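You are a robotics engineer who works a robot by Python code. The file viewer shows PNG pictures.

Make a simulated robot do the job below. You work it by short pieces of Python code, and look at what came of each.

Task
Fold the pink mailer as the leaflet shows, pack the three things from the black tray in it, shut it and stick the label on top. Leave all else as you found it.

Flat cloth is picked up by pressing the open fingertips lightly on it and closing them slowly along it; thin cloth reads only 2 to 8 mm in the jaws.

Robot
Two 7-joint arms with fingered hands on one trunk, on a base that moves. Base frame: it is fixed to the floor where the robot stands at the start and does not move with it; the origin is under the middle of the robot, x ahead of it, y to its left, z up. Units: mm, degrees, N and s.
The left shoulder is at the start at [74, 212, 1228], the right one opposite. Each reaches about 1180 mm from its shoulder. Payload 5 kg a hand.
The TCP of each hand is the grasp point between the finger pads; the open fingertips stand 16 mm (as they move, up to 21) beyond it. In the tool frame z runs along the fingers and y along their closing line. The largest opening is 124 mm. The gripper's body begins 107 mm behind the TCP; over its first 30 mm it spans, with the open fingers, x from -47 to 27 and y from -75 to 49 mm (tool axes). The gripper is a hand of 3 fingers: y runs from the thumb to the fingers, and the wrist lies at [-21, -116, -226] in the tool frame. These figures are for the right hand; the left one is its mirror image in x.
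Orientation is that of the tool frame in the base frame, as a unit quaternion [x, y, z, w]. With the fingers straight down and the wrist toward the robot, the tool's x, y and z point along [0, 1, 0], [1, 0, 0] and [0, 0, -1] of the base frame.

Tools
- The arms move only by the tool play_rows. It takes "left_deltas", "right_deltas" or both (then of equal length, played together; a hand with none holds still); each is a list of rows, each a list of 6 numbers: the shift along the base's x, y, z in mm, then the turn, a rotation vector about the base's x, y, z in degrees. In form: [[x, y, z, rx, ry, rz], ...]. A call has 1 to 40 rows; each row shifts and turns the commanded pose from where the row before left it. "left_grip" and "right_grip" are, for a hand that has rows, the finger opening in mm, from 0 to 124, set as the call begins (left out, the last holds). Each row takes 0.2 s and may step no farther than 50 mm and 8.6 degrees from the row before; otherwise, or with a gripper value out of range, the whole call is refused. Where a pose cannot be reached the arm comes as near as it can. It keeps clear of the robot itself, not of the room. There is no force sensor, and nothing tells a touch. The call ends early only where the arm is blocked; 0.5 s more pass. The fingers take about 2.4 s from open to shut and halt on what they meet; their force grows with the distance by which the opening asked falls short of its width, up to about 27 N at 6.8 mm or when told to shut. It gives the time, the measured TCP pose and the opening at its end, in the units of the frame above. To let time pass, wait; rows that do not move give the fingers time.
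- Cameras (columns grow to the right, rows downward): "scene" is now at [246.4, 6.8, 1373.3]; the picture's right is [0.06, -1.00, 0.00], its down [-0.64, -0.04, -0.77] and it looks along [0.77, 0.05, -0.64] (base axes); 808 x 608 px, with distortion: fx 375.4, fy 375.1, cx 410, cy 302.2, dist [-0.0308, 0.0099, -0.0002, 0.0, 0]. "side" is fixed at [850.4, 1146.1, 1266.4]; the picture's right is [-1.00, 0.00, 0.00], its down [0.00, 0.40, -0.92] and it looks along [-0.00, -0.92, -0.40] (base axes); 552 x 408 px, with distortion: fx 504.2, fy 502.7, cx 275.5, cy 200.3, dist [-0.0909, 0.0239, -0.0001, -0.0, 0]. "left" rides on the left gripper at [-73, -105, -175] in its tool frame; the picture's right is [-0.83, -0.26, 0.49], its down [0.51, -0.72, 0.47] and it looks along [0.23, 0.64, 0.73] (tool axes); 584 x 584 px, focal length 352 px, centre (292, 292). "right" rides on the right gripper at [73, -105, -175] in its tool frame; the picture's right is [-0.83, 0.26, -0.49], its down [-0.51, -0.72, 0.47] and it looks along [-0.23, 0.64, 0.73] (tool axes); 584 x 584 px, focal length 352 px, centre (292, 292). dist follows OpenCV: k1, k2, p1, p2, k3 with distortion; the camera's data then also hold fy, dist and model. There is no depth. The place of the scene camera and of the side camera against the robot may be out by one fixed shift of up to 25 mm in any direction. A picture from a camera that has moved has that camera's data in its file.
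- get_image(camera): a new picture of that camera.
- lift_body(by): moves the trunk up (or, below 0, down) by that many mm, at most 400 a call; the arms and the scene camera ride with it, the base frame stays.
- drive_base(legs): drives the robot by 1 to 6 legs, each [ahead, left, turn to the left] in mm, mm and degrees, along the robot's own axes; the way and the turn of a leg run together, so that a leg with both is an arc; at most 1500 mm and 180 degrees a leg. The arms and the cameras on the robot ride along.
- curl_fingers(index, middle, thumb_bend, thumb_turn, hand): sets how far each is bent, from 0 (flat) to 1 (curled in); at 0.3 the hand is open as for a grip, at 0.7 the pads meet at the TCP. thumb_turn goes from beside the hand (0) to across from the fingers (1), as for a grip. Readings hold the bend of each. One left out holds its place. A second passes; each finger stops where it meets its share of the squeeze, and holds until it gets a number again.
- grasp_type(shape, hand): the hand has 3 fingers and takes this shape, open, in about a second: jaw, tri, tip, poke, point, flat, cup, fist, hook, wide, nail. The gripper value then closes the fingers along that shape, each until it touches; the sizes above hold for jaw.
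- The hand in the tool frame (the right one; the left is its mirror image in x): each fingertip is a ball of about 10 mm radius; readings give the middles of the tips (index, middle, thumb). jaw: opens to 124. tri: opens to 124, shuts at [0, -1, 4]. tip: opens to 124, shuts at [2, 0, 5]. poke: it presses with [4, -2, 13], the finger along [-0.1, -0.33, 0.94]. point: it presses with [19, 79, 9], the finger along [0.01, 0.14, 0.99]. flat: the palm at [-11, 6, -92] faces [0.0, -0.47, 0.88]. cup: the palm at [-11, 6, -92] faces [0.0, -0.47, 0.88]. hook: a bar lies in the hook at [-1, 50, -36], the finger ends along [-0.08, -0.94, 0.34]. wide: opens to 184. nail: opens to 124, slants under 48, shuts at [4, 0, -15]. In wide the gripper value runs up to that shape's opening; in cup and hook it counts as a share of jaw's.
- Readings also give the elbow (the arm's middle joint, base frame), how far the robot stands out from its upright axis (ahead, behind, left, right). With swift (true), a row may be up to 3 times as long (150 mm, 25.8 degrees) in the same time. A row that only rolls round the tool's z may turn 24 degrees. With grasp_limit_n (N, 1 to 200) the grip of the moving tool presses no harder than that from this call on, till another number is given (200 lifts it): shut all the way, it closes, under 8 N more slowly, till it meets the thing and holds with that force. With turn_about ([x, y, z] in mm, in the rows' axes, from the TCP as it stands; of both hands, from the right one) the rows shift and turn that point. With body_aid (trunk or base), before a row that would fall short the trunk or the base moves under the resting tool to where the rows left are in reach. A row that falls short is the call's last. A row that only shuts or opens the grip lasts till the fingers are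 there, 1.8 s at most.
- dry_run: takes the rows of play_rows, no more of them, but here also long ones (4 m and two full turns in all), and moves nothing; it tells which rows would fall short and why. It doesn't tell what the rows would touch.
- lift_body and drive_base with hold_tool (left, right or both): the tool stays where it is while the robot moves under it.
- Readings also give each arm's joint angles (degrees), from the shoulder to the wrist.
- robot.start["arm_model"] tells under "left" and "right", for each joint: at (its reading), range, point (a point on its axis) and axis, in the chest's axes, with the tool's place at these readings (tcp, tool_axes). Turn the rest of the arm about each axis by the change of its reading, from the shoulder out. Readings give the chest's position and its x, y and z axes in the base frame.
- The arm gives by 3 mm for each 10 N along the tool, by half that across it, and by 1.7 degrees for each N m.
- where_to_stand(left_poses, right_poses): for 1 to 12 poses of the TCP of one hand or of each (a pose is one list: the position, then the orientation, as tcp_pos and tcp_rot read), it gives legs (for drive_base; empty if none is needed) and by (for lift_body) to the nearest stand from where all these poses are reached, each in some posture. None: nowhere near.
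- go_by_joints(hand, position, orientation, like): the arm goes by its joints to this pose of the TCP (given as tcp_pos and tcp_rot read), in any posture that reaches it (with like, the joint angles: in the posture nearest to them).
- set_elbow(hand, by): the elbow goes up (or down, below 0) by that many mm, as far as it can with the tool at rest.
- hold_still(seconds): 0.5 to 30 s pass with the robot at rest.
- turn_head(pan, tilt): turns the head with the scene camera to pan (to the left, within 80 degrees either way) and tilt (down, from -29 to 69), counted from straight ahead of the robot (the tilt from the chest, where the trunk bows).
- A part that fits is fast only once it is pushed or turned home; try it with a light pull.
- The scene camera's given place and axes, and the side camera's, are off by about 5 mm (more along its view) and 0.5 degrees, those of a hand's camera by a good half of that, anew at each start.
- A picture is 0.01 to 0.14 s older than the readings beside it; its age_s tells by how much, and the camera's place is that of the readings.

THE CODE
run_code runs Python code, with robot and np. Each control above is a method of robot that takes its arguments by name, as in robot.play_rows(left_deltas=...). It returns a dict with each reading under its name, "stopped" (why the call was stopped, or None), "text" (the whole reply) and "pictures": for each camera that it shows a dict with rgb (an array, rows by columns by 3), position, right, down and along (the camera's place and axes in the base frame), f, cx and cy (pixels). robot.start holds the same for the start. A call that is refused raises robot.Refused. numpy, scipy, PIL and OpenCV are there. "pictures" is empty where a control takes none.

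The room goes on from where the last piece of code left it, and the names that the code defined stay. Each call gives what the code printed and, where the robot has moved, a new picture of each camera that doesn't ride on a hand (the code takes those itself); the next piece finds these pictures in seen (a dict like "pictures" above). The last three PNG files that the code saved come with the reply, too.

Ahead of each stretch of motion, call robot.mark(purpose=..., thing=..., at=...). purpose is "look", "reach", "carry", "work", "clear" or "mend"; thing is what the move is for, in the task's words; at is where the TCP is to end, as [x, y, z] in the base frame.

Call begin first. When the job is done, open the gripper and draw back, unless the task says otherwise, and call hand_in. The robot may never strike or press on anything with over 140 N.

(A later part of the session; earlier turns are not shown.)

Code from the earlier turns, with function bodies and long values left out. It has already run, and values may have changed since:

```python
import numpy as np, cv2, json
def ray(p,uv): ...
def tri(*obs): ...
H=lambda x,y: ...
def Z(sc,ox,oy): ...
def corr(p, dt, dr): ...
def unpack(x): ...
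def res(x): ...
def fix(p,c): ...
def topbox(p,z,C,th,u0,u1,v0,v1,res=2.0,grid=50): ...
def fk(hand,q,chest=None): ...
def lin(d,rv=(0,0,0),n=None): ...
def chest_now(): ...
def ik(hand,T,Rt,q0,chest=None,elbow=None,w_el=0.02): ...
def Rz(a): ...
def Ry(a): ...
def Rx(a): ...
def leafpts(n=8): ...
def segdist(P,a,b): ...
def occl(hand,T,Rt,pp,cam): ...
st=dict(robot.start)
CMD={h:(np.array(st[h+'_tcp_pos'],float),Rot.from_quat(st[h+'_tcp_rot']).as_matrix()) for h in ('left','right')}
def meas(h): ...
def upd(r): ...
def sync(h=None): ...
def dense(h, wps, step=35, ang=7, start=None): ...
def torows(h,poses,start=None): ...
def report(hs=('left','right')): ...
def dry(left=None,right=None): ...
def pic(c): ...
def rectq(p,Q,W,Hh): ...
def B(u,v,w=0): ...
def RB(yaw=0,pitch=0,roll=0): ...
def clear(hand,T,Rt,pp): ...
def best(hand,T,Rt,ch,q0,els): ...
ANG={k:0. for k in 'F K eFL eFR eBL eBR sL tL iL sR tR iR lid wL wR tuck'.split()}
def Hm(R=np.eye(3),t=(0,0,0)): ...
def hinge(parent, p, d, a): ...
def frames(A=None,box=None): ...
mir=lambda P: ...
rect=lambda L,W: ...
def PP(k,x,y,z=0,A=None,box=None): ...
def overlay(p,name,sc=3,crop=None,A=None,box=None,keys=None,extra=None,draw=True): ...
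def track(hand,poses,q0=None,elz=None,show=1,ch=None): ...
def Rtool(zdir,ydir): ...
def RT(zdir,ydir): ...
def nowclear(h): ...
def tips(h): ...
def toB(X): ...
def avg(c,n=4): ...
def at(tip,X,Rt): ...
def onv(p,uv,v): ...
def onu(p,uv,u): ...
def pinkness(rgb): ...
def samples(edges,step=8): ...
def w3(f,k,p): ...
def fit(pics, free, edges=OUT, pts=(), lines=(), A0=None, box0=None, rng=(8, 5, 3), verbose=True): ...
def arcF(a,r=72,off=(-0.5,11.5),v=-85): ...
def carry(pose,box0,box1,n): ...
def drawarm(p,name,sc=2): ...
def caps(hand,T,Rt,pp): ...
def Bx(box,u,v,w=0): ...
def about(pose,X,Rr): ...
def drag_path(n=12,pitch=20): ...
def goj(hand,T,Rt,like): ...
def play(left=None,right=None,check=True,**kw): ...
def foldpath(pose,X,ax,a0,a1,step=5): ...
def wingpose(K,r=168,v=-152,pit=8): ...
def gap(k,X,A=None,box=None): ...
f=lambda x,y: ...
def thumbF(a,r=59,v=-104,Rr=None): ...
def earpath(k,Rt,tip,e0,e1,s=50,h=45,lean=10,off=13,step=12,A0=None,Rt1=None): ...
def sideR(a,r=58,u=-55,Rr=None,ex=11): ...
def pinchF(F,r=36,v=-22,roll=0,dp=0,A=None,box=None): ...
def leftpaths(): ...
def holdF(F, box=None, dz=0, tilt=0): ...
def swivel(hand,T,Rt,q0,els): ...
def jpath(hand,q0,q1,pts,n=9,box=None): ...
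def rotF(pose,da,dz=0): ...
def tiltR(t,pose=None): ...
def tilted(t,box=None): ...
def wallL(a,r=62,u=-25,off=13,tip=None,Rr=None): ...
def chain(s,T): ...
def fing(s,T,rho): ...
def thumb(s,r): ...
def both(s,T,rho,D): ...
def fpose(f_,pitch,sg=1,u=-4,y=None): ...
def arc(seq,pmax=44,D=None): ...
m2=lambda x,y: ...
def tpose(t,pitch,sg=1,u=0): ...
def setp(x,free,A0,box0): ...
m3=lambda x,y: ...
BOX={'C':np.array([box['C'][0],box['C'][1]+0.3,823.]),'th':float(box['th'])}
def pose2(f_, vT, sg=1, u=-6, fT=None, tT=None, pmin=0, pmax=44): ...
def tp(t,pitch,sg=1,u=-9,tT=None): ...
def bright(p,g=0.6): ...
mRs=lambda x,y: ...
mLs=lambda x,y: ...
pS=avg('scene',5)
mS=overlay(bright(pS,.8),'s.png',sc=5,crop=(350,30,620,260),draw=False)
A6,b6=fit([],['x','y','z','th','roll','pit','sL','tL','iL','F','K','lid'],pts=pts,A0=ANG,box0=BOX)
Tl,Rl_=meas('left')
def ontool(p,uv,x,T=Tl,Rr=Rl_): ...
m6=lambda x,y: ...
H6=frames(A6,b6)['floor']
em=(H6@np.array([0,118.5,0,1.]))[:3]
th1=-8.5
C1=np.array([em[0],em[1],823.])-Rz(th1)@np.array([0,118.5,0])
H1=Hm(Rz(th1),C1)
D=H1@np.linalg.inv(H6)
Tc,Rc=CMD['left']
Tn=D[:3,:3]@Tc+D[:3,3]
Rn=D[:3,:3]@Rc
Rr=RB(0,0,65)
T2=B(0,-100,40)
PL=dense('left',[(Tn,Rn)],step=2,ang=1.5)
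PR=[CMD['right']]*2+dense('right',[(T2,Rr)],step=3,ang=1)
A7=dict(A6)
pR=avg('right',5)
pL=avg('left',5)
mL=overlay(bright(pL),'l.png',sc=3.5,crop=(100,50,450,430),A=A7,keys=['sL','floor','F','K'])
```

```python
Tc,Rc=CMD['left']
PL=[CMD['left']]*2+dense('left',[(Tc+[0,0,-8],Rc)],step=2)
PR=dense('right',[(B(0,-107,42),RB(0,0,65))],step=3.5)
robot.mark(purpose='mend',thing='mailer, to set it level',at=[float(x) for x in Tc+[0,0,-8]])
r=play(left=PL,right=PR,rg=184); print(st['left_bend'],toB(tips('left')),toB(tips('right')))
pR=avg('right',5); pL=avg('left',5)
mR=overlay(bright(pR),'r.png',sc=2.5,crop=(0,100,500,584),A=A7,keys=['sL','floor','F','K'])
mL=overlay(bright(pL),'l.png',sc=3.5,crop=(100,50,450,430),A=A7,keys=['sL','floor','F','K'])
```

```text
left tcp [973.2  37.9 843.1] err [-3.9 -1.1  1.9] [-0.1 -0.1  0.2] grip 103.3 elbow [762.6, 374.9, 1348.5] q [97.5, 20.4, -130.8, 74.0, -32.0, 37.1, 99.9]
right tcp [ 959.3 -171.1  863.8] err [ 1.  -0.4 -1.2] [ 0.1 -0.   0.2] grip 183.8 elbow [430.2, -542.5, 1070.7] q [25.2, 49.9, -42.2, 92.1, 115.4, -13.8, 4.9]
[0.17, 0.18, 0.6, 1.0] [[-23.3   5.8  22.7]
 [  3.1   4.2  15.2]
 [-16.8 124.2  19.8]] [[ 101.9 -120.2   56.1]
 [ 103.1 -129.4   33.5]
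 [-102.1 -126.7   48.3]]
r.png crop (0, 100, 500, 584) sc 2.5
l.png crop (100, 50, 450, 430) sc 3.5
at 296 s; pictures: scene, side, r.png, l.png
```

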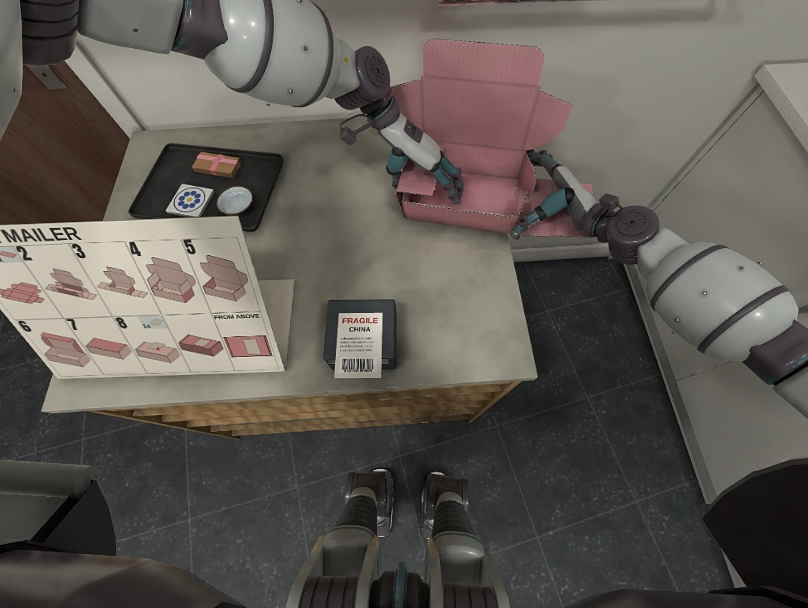

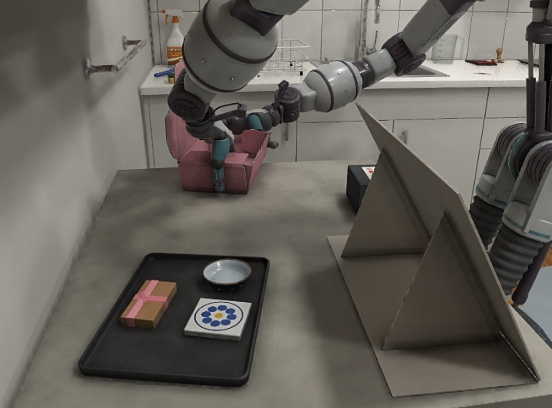

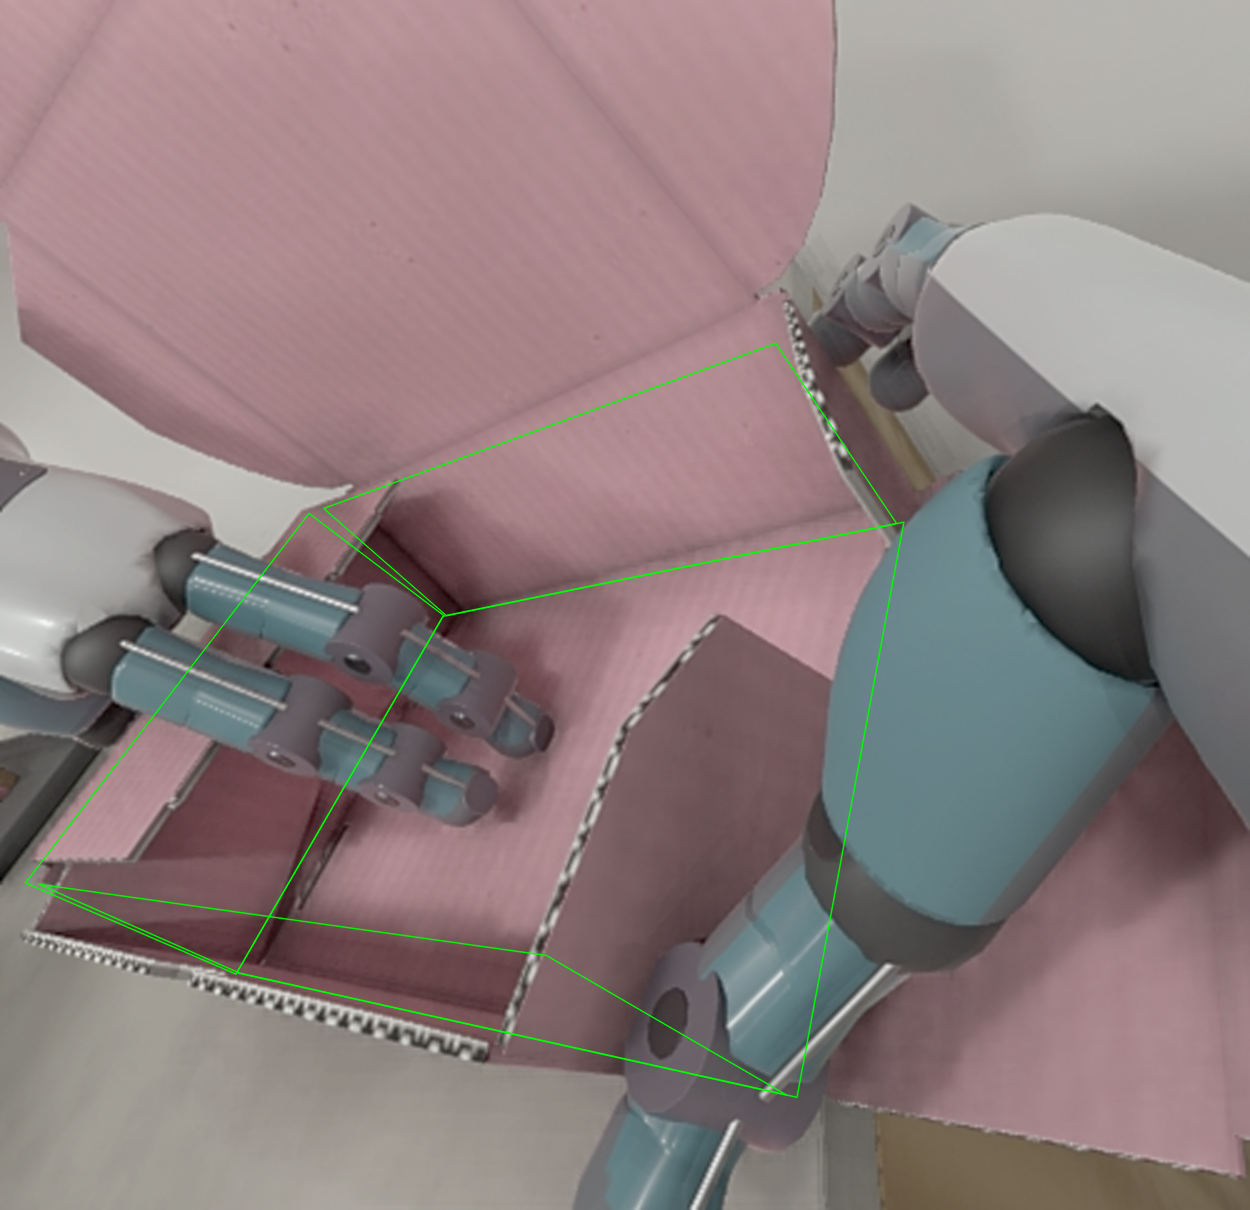

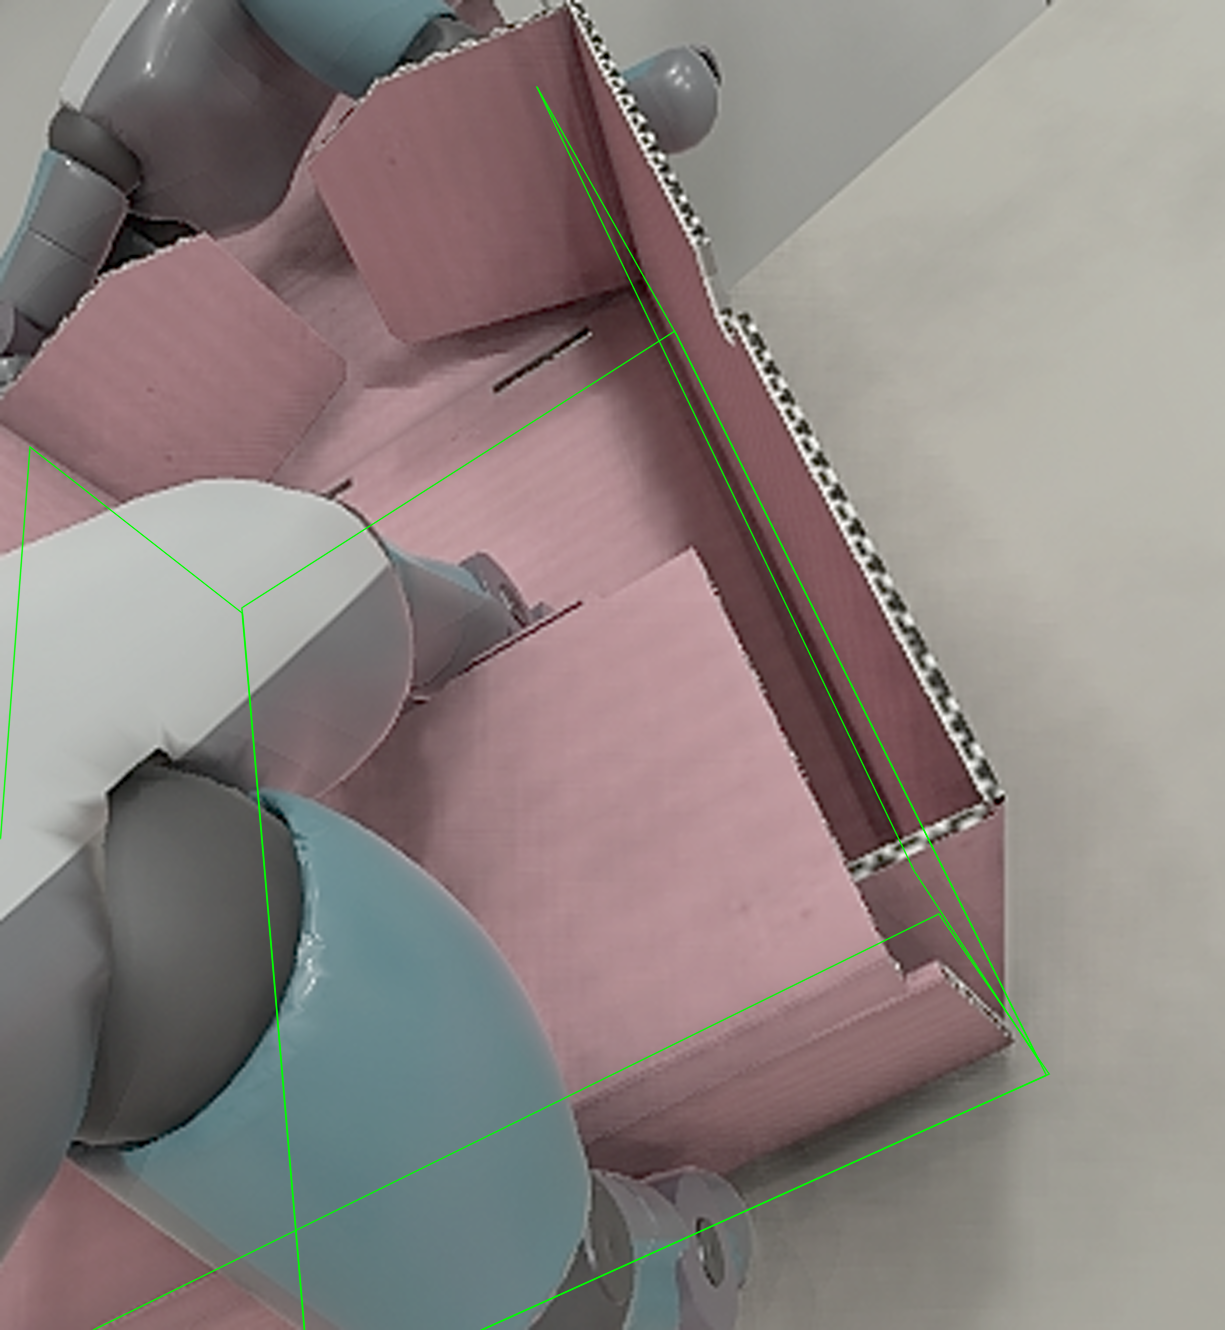

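```python
pts=[(pR,'K',(74.5,-116),mR(783,290)),(pR,'F',(74.5,116),mR(495,1050)),(pR,'F',(74.5,-116),mR(24,935)),
(pR,'iL',(0,73),mR(35,858)),(pR,'iL',(0,-73),mR(305,510)),(pR,'iL',(73,-71.5),mR(398,484)),(pR,'iL',(73,71.5),mR(131,859)),(pR,'lid',(0,-107),mR(757,296)),(pR,'lid',(0,107),mR(352,486)),
(pL,'floor',(-55,-112),mL(590,331)),(pL,'floor',(-25,-112),mL(494,389)),(pL,'floor',(25,-112),mL(351,483)),(pL,'sL',(0,77.5),mL(1010,1038)),(pL,'sL',(76,77.5),mL(936,963)),(pL,'F',(74.5,-116),mL(998,797)),(pL,'F',(74.5,116),mL(572,2)),(pL,'iL',(73,71.5),mL(694,548)),(pL,'iL',(0,73),mL(888,957)),(pL,'tL',(0,73),mL(905,980))]
A7,b7=fit([],['x','y','z','th','roll','pit','sL','tL','iL','F','K'],pts=pts,A0=A7,box0=BOX)
print(b7['roll'],b7['pit'])
for k,x,y in (('floor',-77,118.5),('floor',77,118.5),('floor',-77,-118.5),('floor',77,-118.5),('sL',76,0),('iL',0,0),('iL',73,0),('F',74.5,116),('K',74.5,-116)): print(k,x,y,toB(PP(k,x,y,0,A7,b7)))
pS=avg('scene',4)
overlay(bright(pS,.8),'s.png',sc=5,crop=(350,30,620,260),A=A7,box=b7)
```

```text
pose [974.6 -76.  827.4] -8.98 {'sL': 78.7, 'tL': 17.9, 'iL': 87.0, 'F': 77.9, 'K': 83.4} rms 0.34 []
-3.073551890174813 -0.370911088662118
floor -77 118.5 [-73.9 108.   -2.5]
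floor 77 118.5 [ 80.1 106.8  -1.5]
floor -77 -118.5 [ -75.9 -128.6   10.2]
floor 77 -118.5 [  78.1 -129.9   11.2]
sL 76 0 [  2.8 126.2  71.6]
iL 0 0 [  2.7 125.8  78.1]
iL 73 0 [ 2.1 52.8 77.5]
F 74.5 116 [ -91.9 -122.1   82.7]
K 74.5 -116 [  86.2 -123.5   85. ]
s.png crop (350, 30, 620, 260) sc 5
at 296 s; pictures: s.png
```

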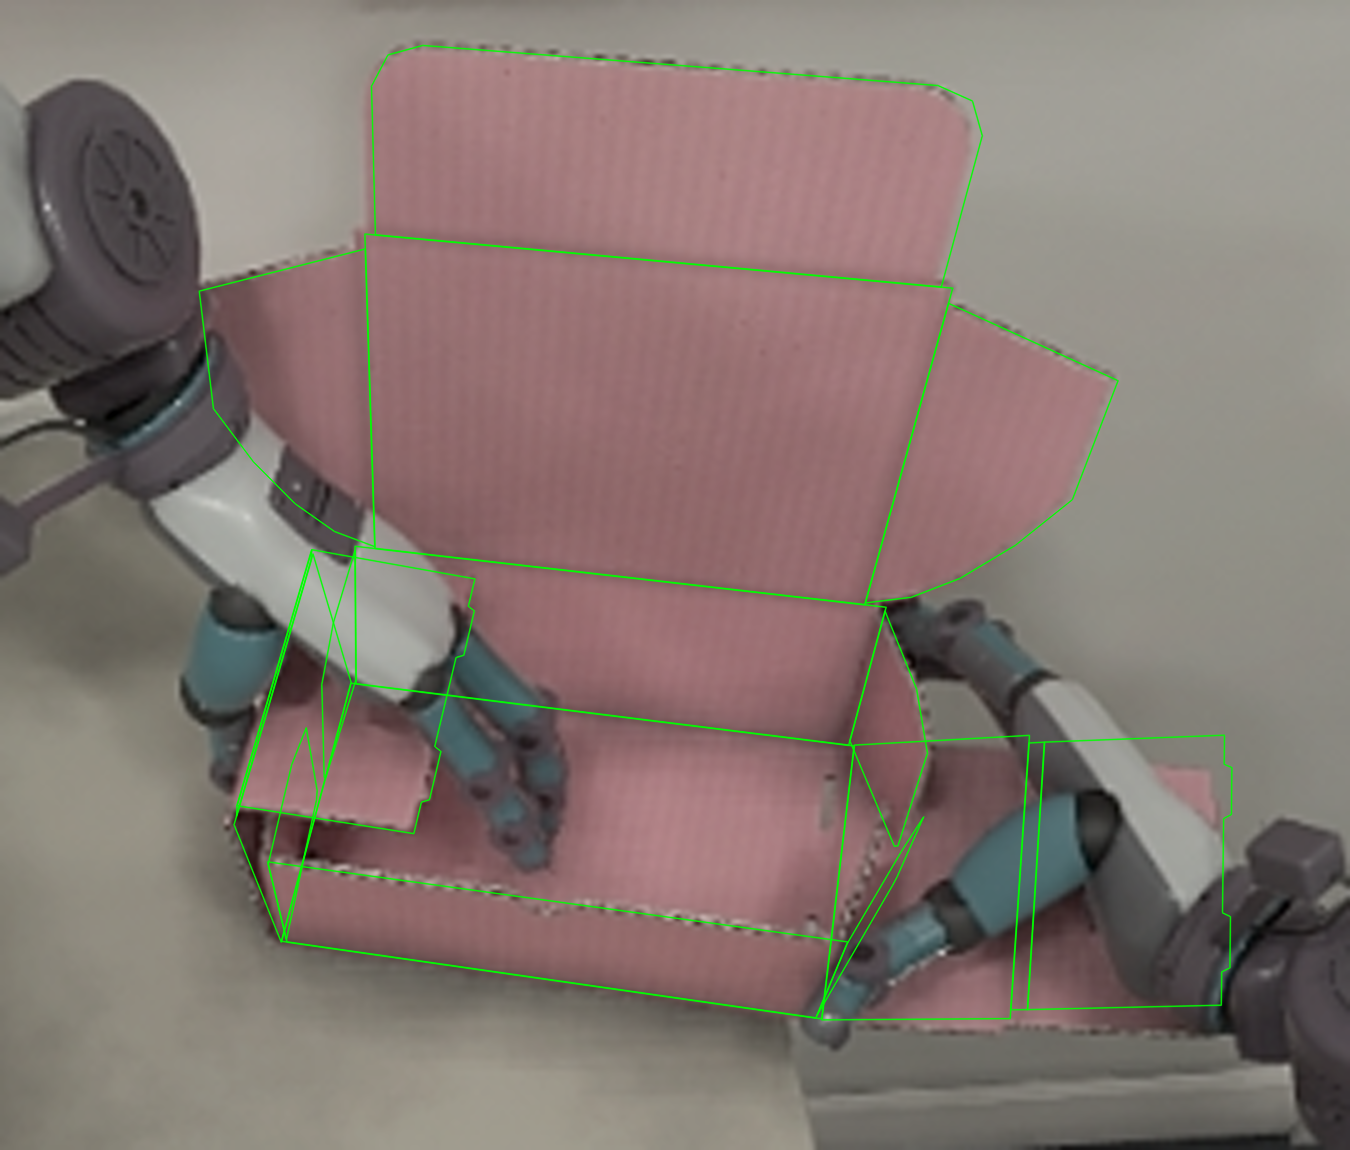

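```python
BOX.update(C=np.array([b7['C'][0],b7['C'][1],823.]),th=b7['th'])
for k in ('sL','tL','iL','F','K'): ANG[k]=A7[k]
tT=np.array(st['left_fingertips'][2]); print(tT,toB(tips('left')),toB(meas('right')[0]),toB(CMD['left'][0]+CMD['left'][1]@tT))
wps=[tp((134.5,21),18,tT=tT,u=-11),tp((129,25),43,tT=tT,u=-9)]
PL=[CMD['left']]*2+dense('left',wps,step=8,ang=5)
PR=dense('right',[(B(0,-99,31),RB(0,0,65))],step=4)
for w in wps: print(toB(np.array(st['left_fingertips'])@w[1].T+w[0]),toB(np.array([[-9,71,4],[21,-116,-226],[-73,-105,-175],[0,-40,-17]])@w[1].T+w[0]))
track('left',PL,show=3); dry(left=PL,right=PR)
```

```text
[  0.2 -22.6   1.7] [[-25.5  16.5  22.7]
 [  0.9  15.1  15.2]
 [-20.  134.9  19.8]] [ -0.2 -96.3  40.8] [-16.3 136.6  18. ]
[[-22.3  25.7  66.8]
 [  4.3  20.9  61.8]
 [-11.  134.5  21. ]] [[-20.2  44.8  47.7]
 [  9.8 293.7 208.7]
 [-84.2 267.5 163.6]
 [-11.2 156.8  33.4]]
[[-20.3  49.7 112.4]
 [  6.3  43.2 110. ]
 [ -9.  129.   25. ]] [[-18.2  59.   87.2]
 [ 11.8 352.6 127.8]
 [-82.2 309.8  98. ]
 [ -9.2 154.5  26.8]]
0 [977.  39. 841.] [  97.   20. -131.   73.  -32.   38.  100.] 0.0 [ 762.  372. 1345.] {}
3 [979.  39. 846.] [  94.   24. -126.   72.  -24.   40.   88.] 0.0 [ 750.  400. 1321.] {}
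6 [981.  38. 853.] [  88.   27. -120.   68.  -12.   47.   72.] 0.0 [ 734.  424. 1283.] {}
9 [982.  38. 859.] [  83.   28. -116.   62.   -2.   56.   62.] 0.0 [ 722.  430. 1246.] {'leaf': (94, 'upper')}
12 [983.  38. 865.] [  78.   27. -113.   54.    7.   67.   55.] 0.0 [ 714.  419. 1209.] {'leaf': (55, 'upper')}
every row is in reach
left fingertips at the last pose, as now bent (base frame): [[959.0, -23.0, 935.0], [985.0, -34.0, 933.0], [984.0, 53.0, 847.0]]
right fingertips at the last pose, as now bent (base frame): [[1056.0, -202.0, 870.0], [1056.0, -211.0, 847.0], [854.0, -175.0, 861.0]]
at 296 s; pictures: scene, side
```

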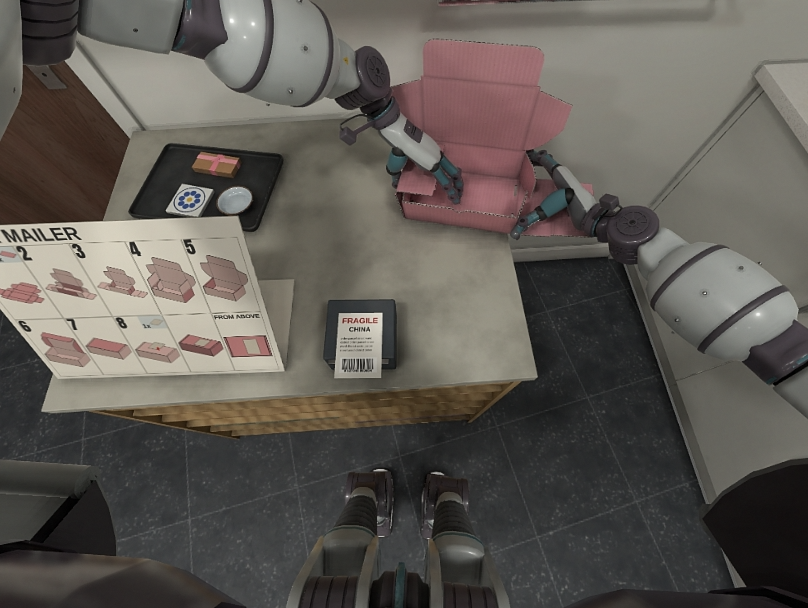

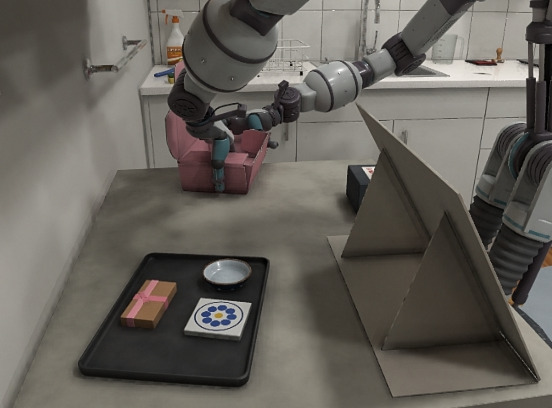

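```python
robot.mark(purpose='mend',thing='left inner wall of the mailer',at=[float(x) for x in PL[-1][0]])
r=play(left=PL[:10],right=PR,rg=155); c=nowclear('left'); print(c)
if c.get('leaf',(200,))[0]>70:
    r=play(left=PL[10:]); print(nowclear('left'))
print(st['left_bend'],toB(tips('left')),toB(tips('right')),st['right_grip_width'])
pR=avg('right',5); pL=avg('left',5)
A7.update(F=90,K=88,sL=90,tL=20,iL=65)
mR=overlay(bright(pR),'r.png',sc=2.5,crop=(0,100,500,584),A=A7,keys=['sL','floor','F','K','iL'])
mL=overlay(bright(pL),'l.png',sc=3,crop=(100,100,500,500),A=A7,keys=['sL','floor','F','K','iL'])
```

```text
left tcp [978.1  39.7 858.1] err [-4.1  1.9 -0.5] [ 0.1 -0.1 -0. ] grip 103.7 elbow [702.6, 443.4, 1214.9] q [77.1, 30.4, -103.5, 62.9, -15.2, 56.3, 68.9]
right tcp [ 960.7 -174.1  854.3] err [ 1.6 -0.3  0.3] [ 0.2 -0.2  0.1] grip 167.9 elbow [427.2, -536.1, 1059.6] q [23.8, 48.7, -40.2, 90.9, 116.1, -14.6, 2.9]
{'leaf': (58, 'upper')}
[0.18, 0.17, 0.59, 1.0] [[-25.5  38.   90.1]
 [  1.2  30.4  87.6]
 [-14.3 135.1  21. ]] [[  89.9 -103.7   42.5]
 [  91.2 -112.6   20. ]
 [ -93.3 -111.4   34.7]] 167.9
r.png crop (0, 100, 500, 584) sc 2.5
l.png crop (100, 100, 500, 500) sc 3
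at 299 s; pictures: scene, side, r.png, l.png
```

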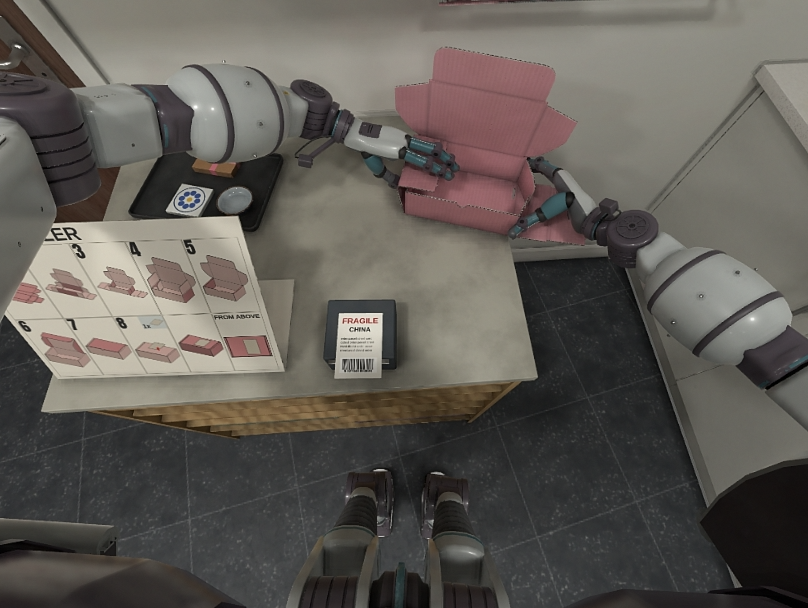

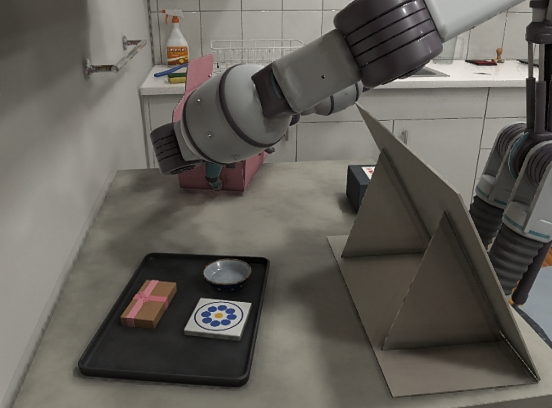

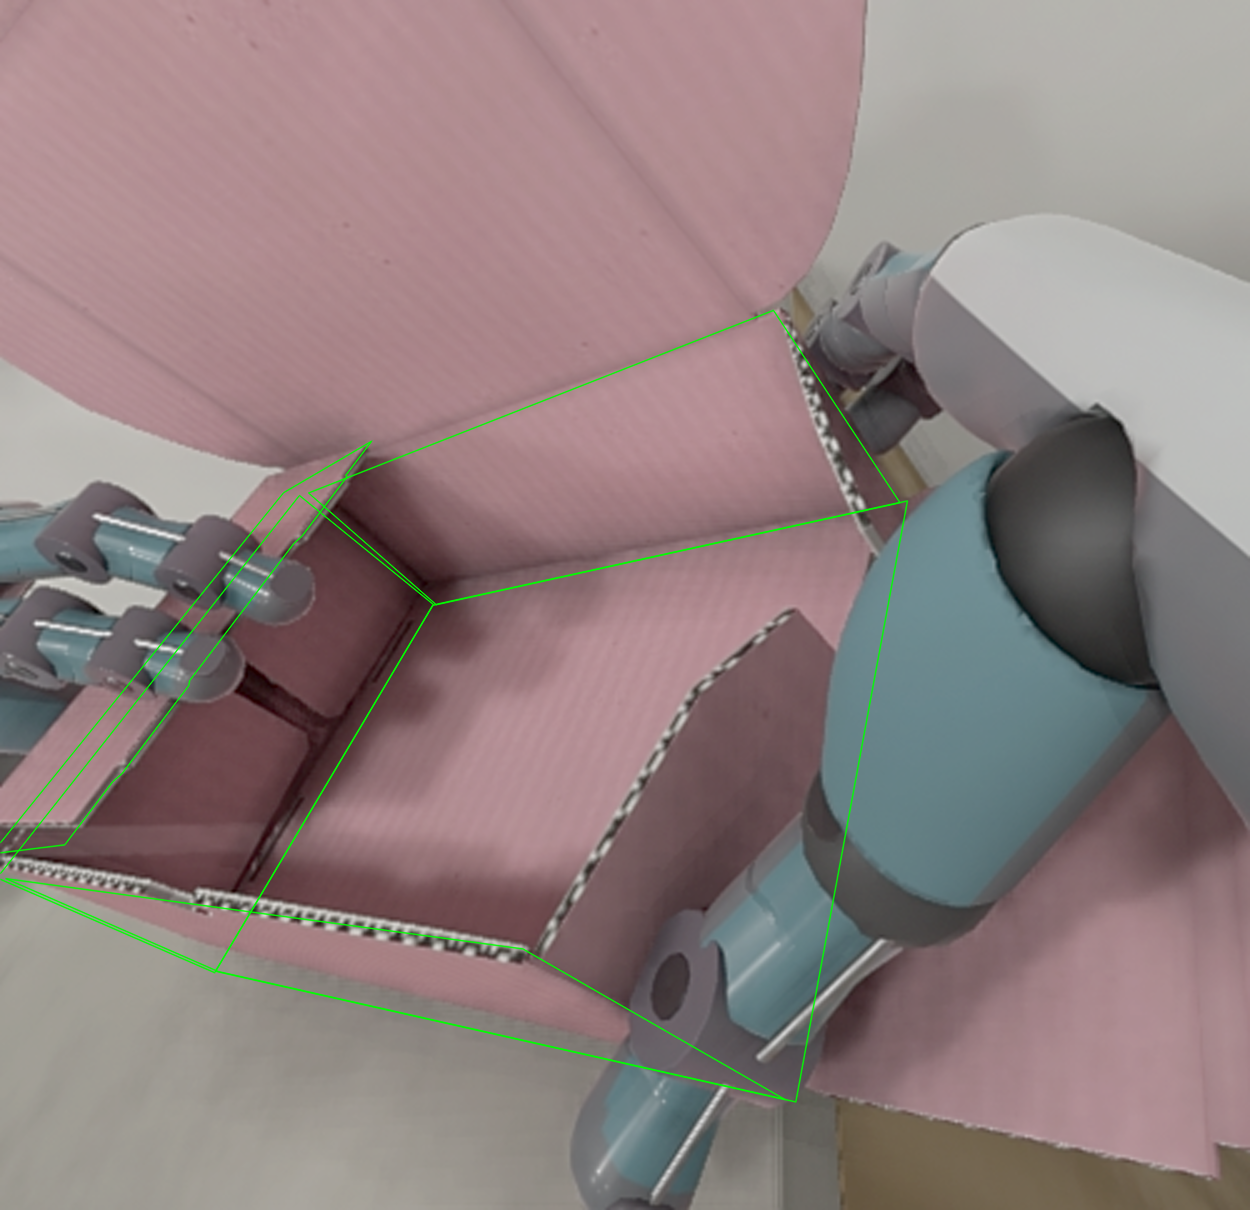

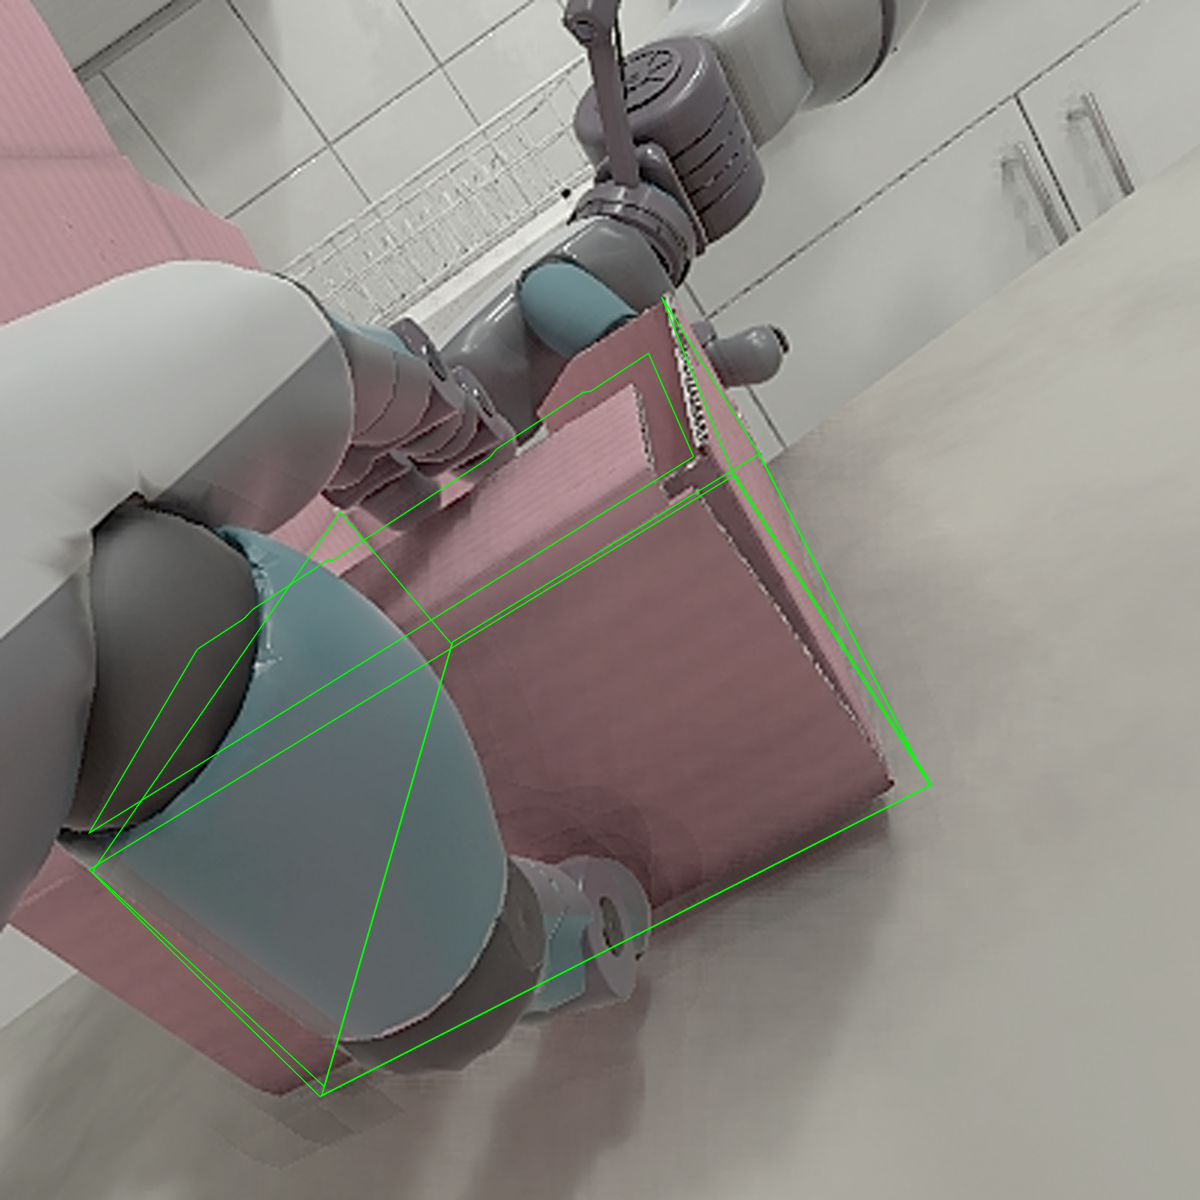

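```python
r=upd(robot.set_elbow(hand='left',by=50)); print(st['left_elbow'],nowclear('left'))
r=play(left=PL[10:]); print(nowclear('left'))
print(st['left_bend'],toB(tips('left')),toB(tips('right')),st['right_grip_width'])
pR=avg('right',5); pL=avg('left',5)
mR=overlay(bright(pR),'r.png',sc=2.5,crop=(0,100,500,584),draw=False)
mL=overlay(bright(pL),'l.png',sc=3,crop=(100,100,500,500),draw=False)
```

```text
[729.7, 424.4, 1264.3] {'leaf': (106, 'fore')}
left tcp [980.3  39.9 863.3] err [-2.9  2.2 -1.4] [ 0.  0. -0.] grip 104.9 elbow [715.8, 418.9, 1213.8] q [78.8, 26.9, -114.9, 55.2, 9.4, 67.1, 53.6]
{'leaf': (61, 'upper')}
[0.17, 0.17, 0.59, 1.0] [[-22.1  50.6 110.5]
 [  3.5  44.4 110. ]
 [-12.2 132.1  22.1]] [[  91.1 -104.1   41.6]
 [  90.9 -113.1   19. ]
 [ -93.8 -111.    34.6]] 166.8
r.png crop (0, 100, 500, 584) sc 2.5
l.png crop (100, 100, 500, 500) sc 3
at 301 s; pictures: scene, side, r.png, l.png
```

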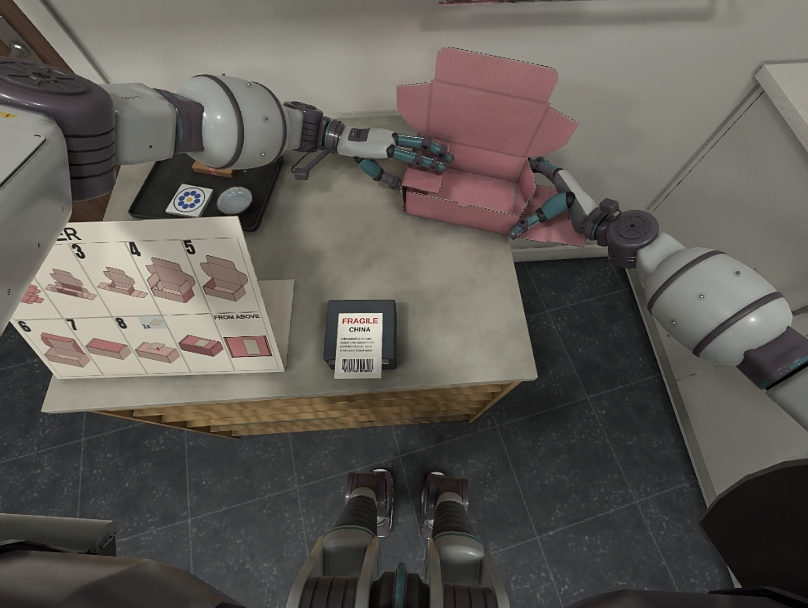

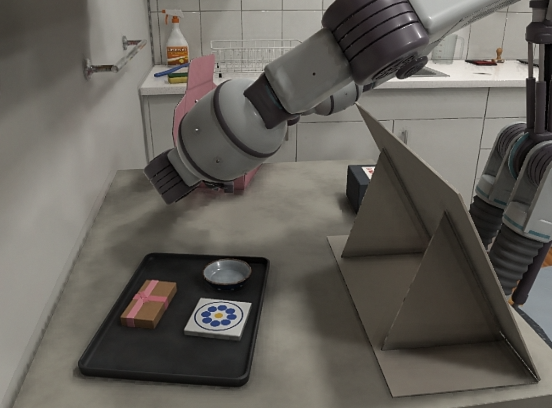

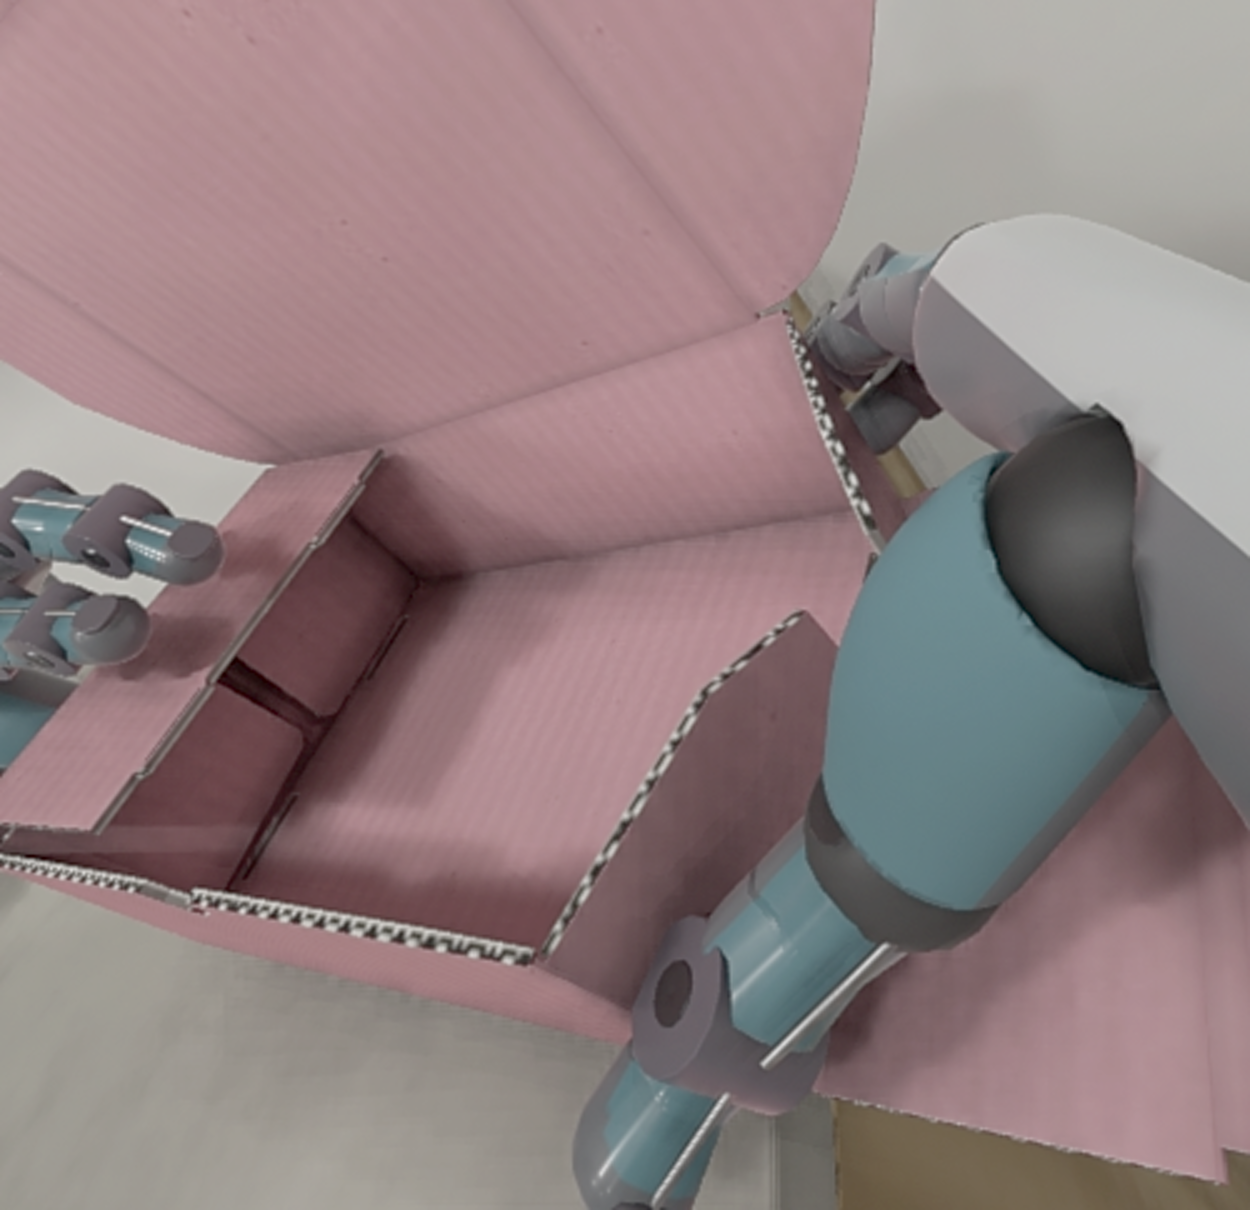

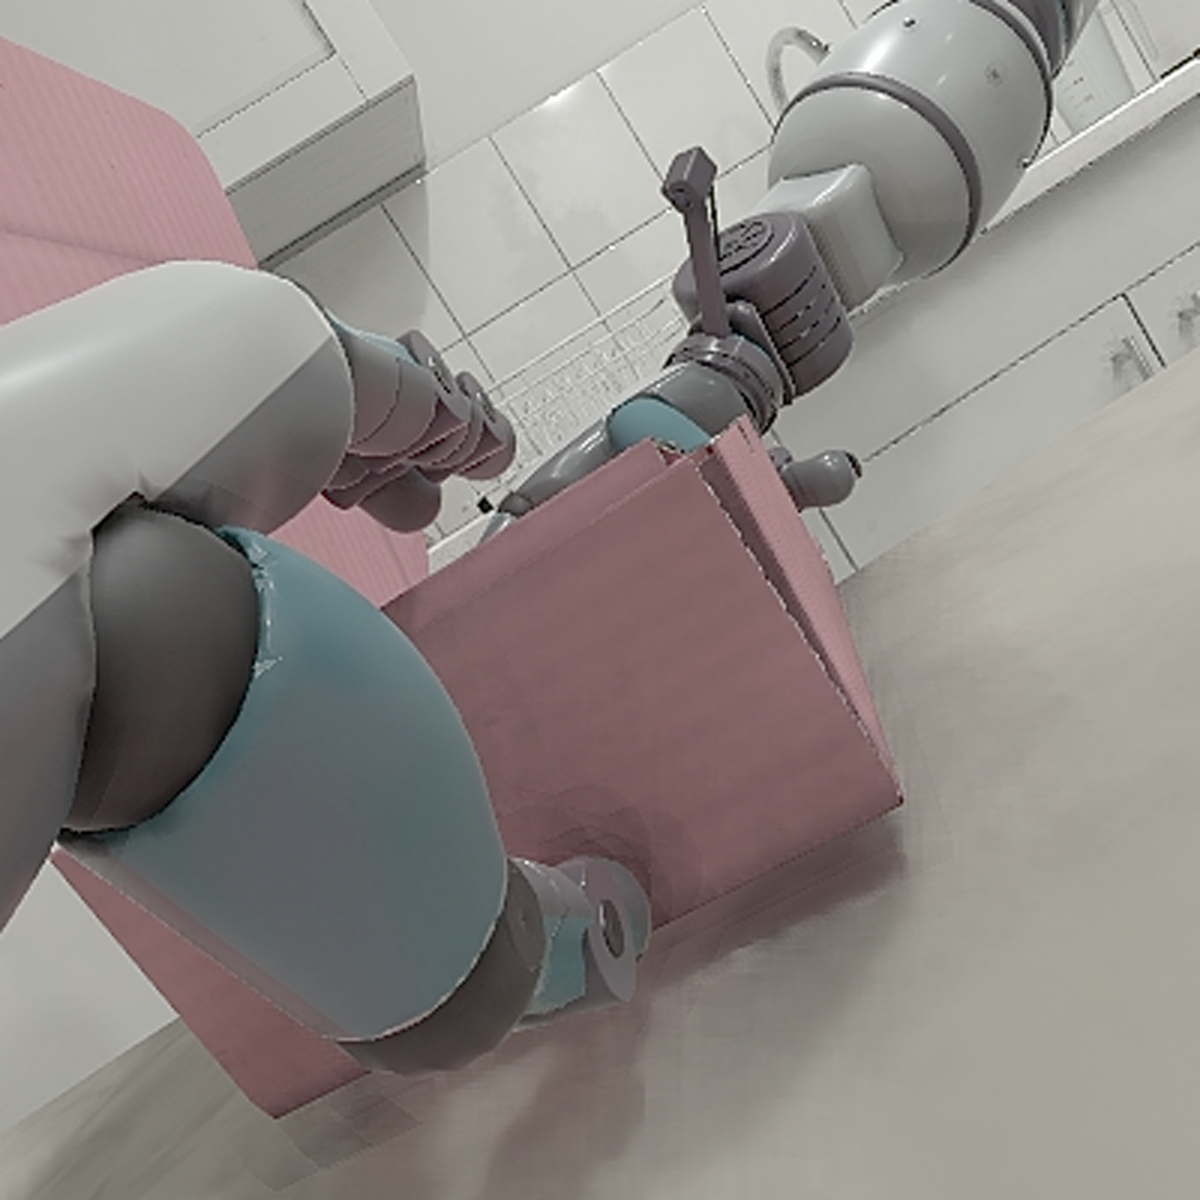

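```python
pts=[(pR,'K',(74.5,-116),mR(785,312)),(pR,'F',(74.5,116),mR(537,960)),
(pR,'iL',(0,-73),mR(270,466)),(pR,'iL',(73,-71.5),mR(381,451)),(pR,'iL',(73,71.5),mR(99,829)),(pR,'lid',(0,-107),mR(757,317)),(pR,'floor',(55,112),mR(407,616)),(pR,'floor',(25,112),mR(369,679)),(pR,'floor',(-25,112),mR(298,793)),(pR,'floor',(-55,112),mR(245,877)),
(pL,'sL',(0,77.5),mL(900,798)),(pL,'sL',(76,77.5),mL(688,458)),(pL,'sL',(0,-77.5),mL(275,1116)),(pL,'F',(74.5,116),mL(742,418)),(pL,'iL',(0,73),mL(649,440))]
A7,b7=fit([],['x','y','z','th','roll','pit','sL','tL','iL','F','K'],pts=pts,A0=A7,box0=BOX)
print(b7['roll'],b7['pit'])
for k,x,y in (('floor',-77,118.5),('floor',77,118.5),('floor',-77,-118.5),('floor',77,-118.5),('sL',76,0),('iL',0,0),('iL',73,0),('F',74.5,116),('K',74.5,-116)): print(k,x,y,toB(PP(k,x,y,0,A7,b7)))
```

```text
pose [980.  -74.7 825.6] -9.39 {'sL': 85.4, 'tL': 23.8, 'iL': 74.8, 'F': 85.6, 'K': 88.5} rms 0.16 []
2.8558599598729297 -0.05289051643932733
floor -77 118.5 [-70.9 121.    8.5]
floor 77 118.5 [ 83.1 119.9   8.6]
floor -77 -118.5 [ -72.6 -115.7   -3.3]
floor 77 -118.5 [  81.4 -116.8   -3.2]
sL 76 0 [  6.  122.9  84.5]
iL 0 0 [  6.  120.4  90.5]
iL 73 0 [ 5.5 47.9 81.9]
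F 74.5 116 [ -78.4 -116.8   71. ]
K 74.5 -116 [  83.2 -118.    71.3]
at 301 s; pictures: none, as the robot has not moved
```

```python
BOX.update(C=np.array([b7['C'][0],b7['C'][1],823.]),th=b7['th'])
robot.mark(purpose='work',thing='left inner wall of the mailer',at=[float(x) for x in tp((128,32),24,tT=tT,u=-9)[0]])
r=upd(robot.curl_fingers(index=.43,middle=.43,hand='left')); print(st['left_bend'],st['left_fingertips'],toB(tips('left')))
pR0=avg('right',3)
mR0=overlay(bright(pR0),'r0.png',sc=2.5,crop=(0,100,500,584),keys=['floor'])
```

```text
[0.39, 0.45, 0.52, 1.0] [[-7.8, 57.4, 6.5], [14.4, 47.2, 6.0], [1.3, -27.0, 2.3]] [[-27.1  66.2  74.7]
 [ -4.9  74.1  68.1]
 [-18.1 130.8  20.2]]
r0.png crop (0, 100, 500, 584) sc 2.5
at 302 s; pictures: scene, side, r0.png
```

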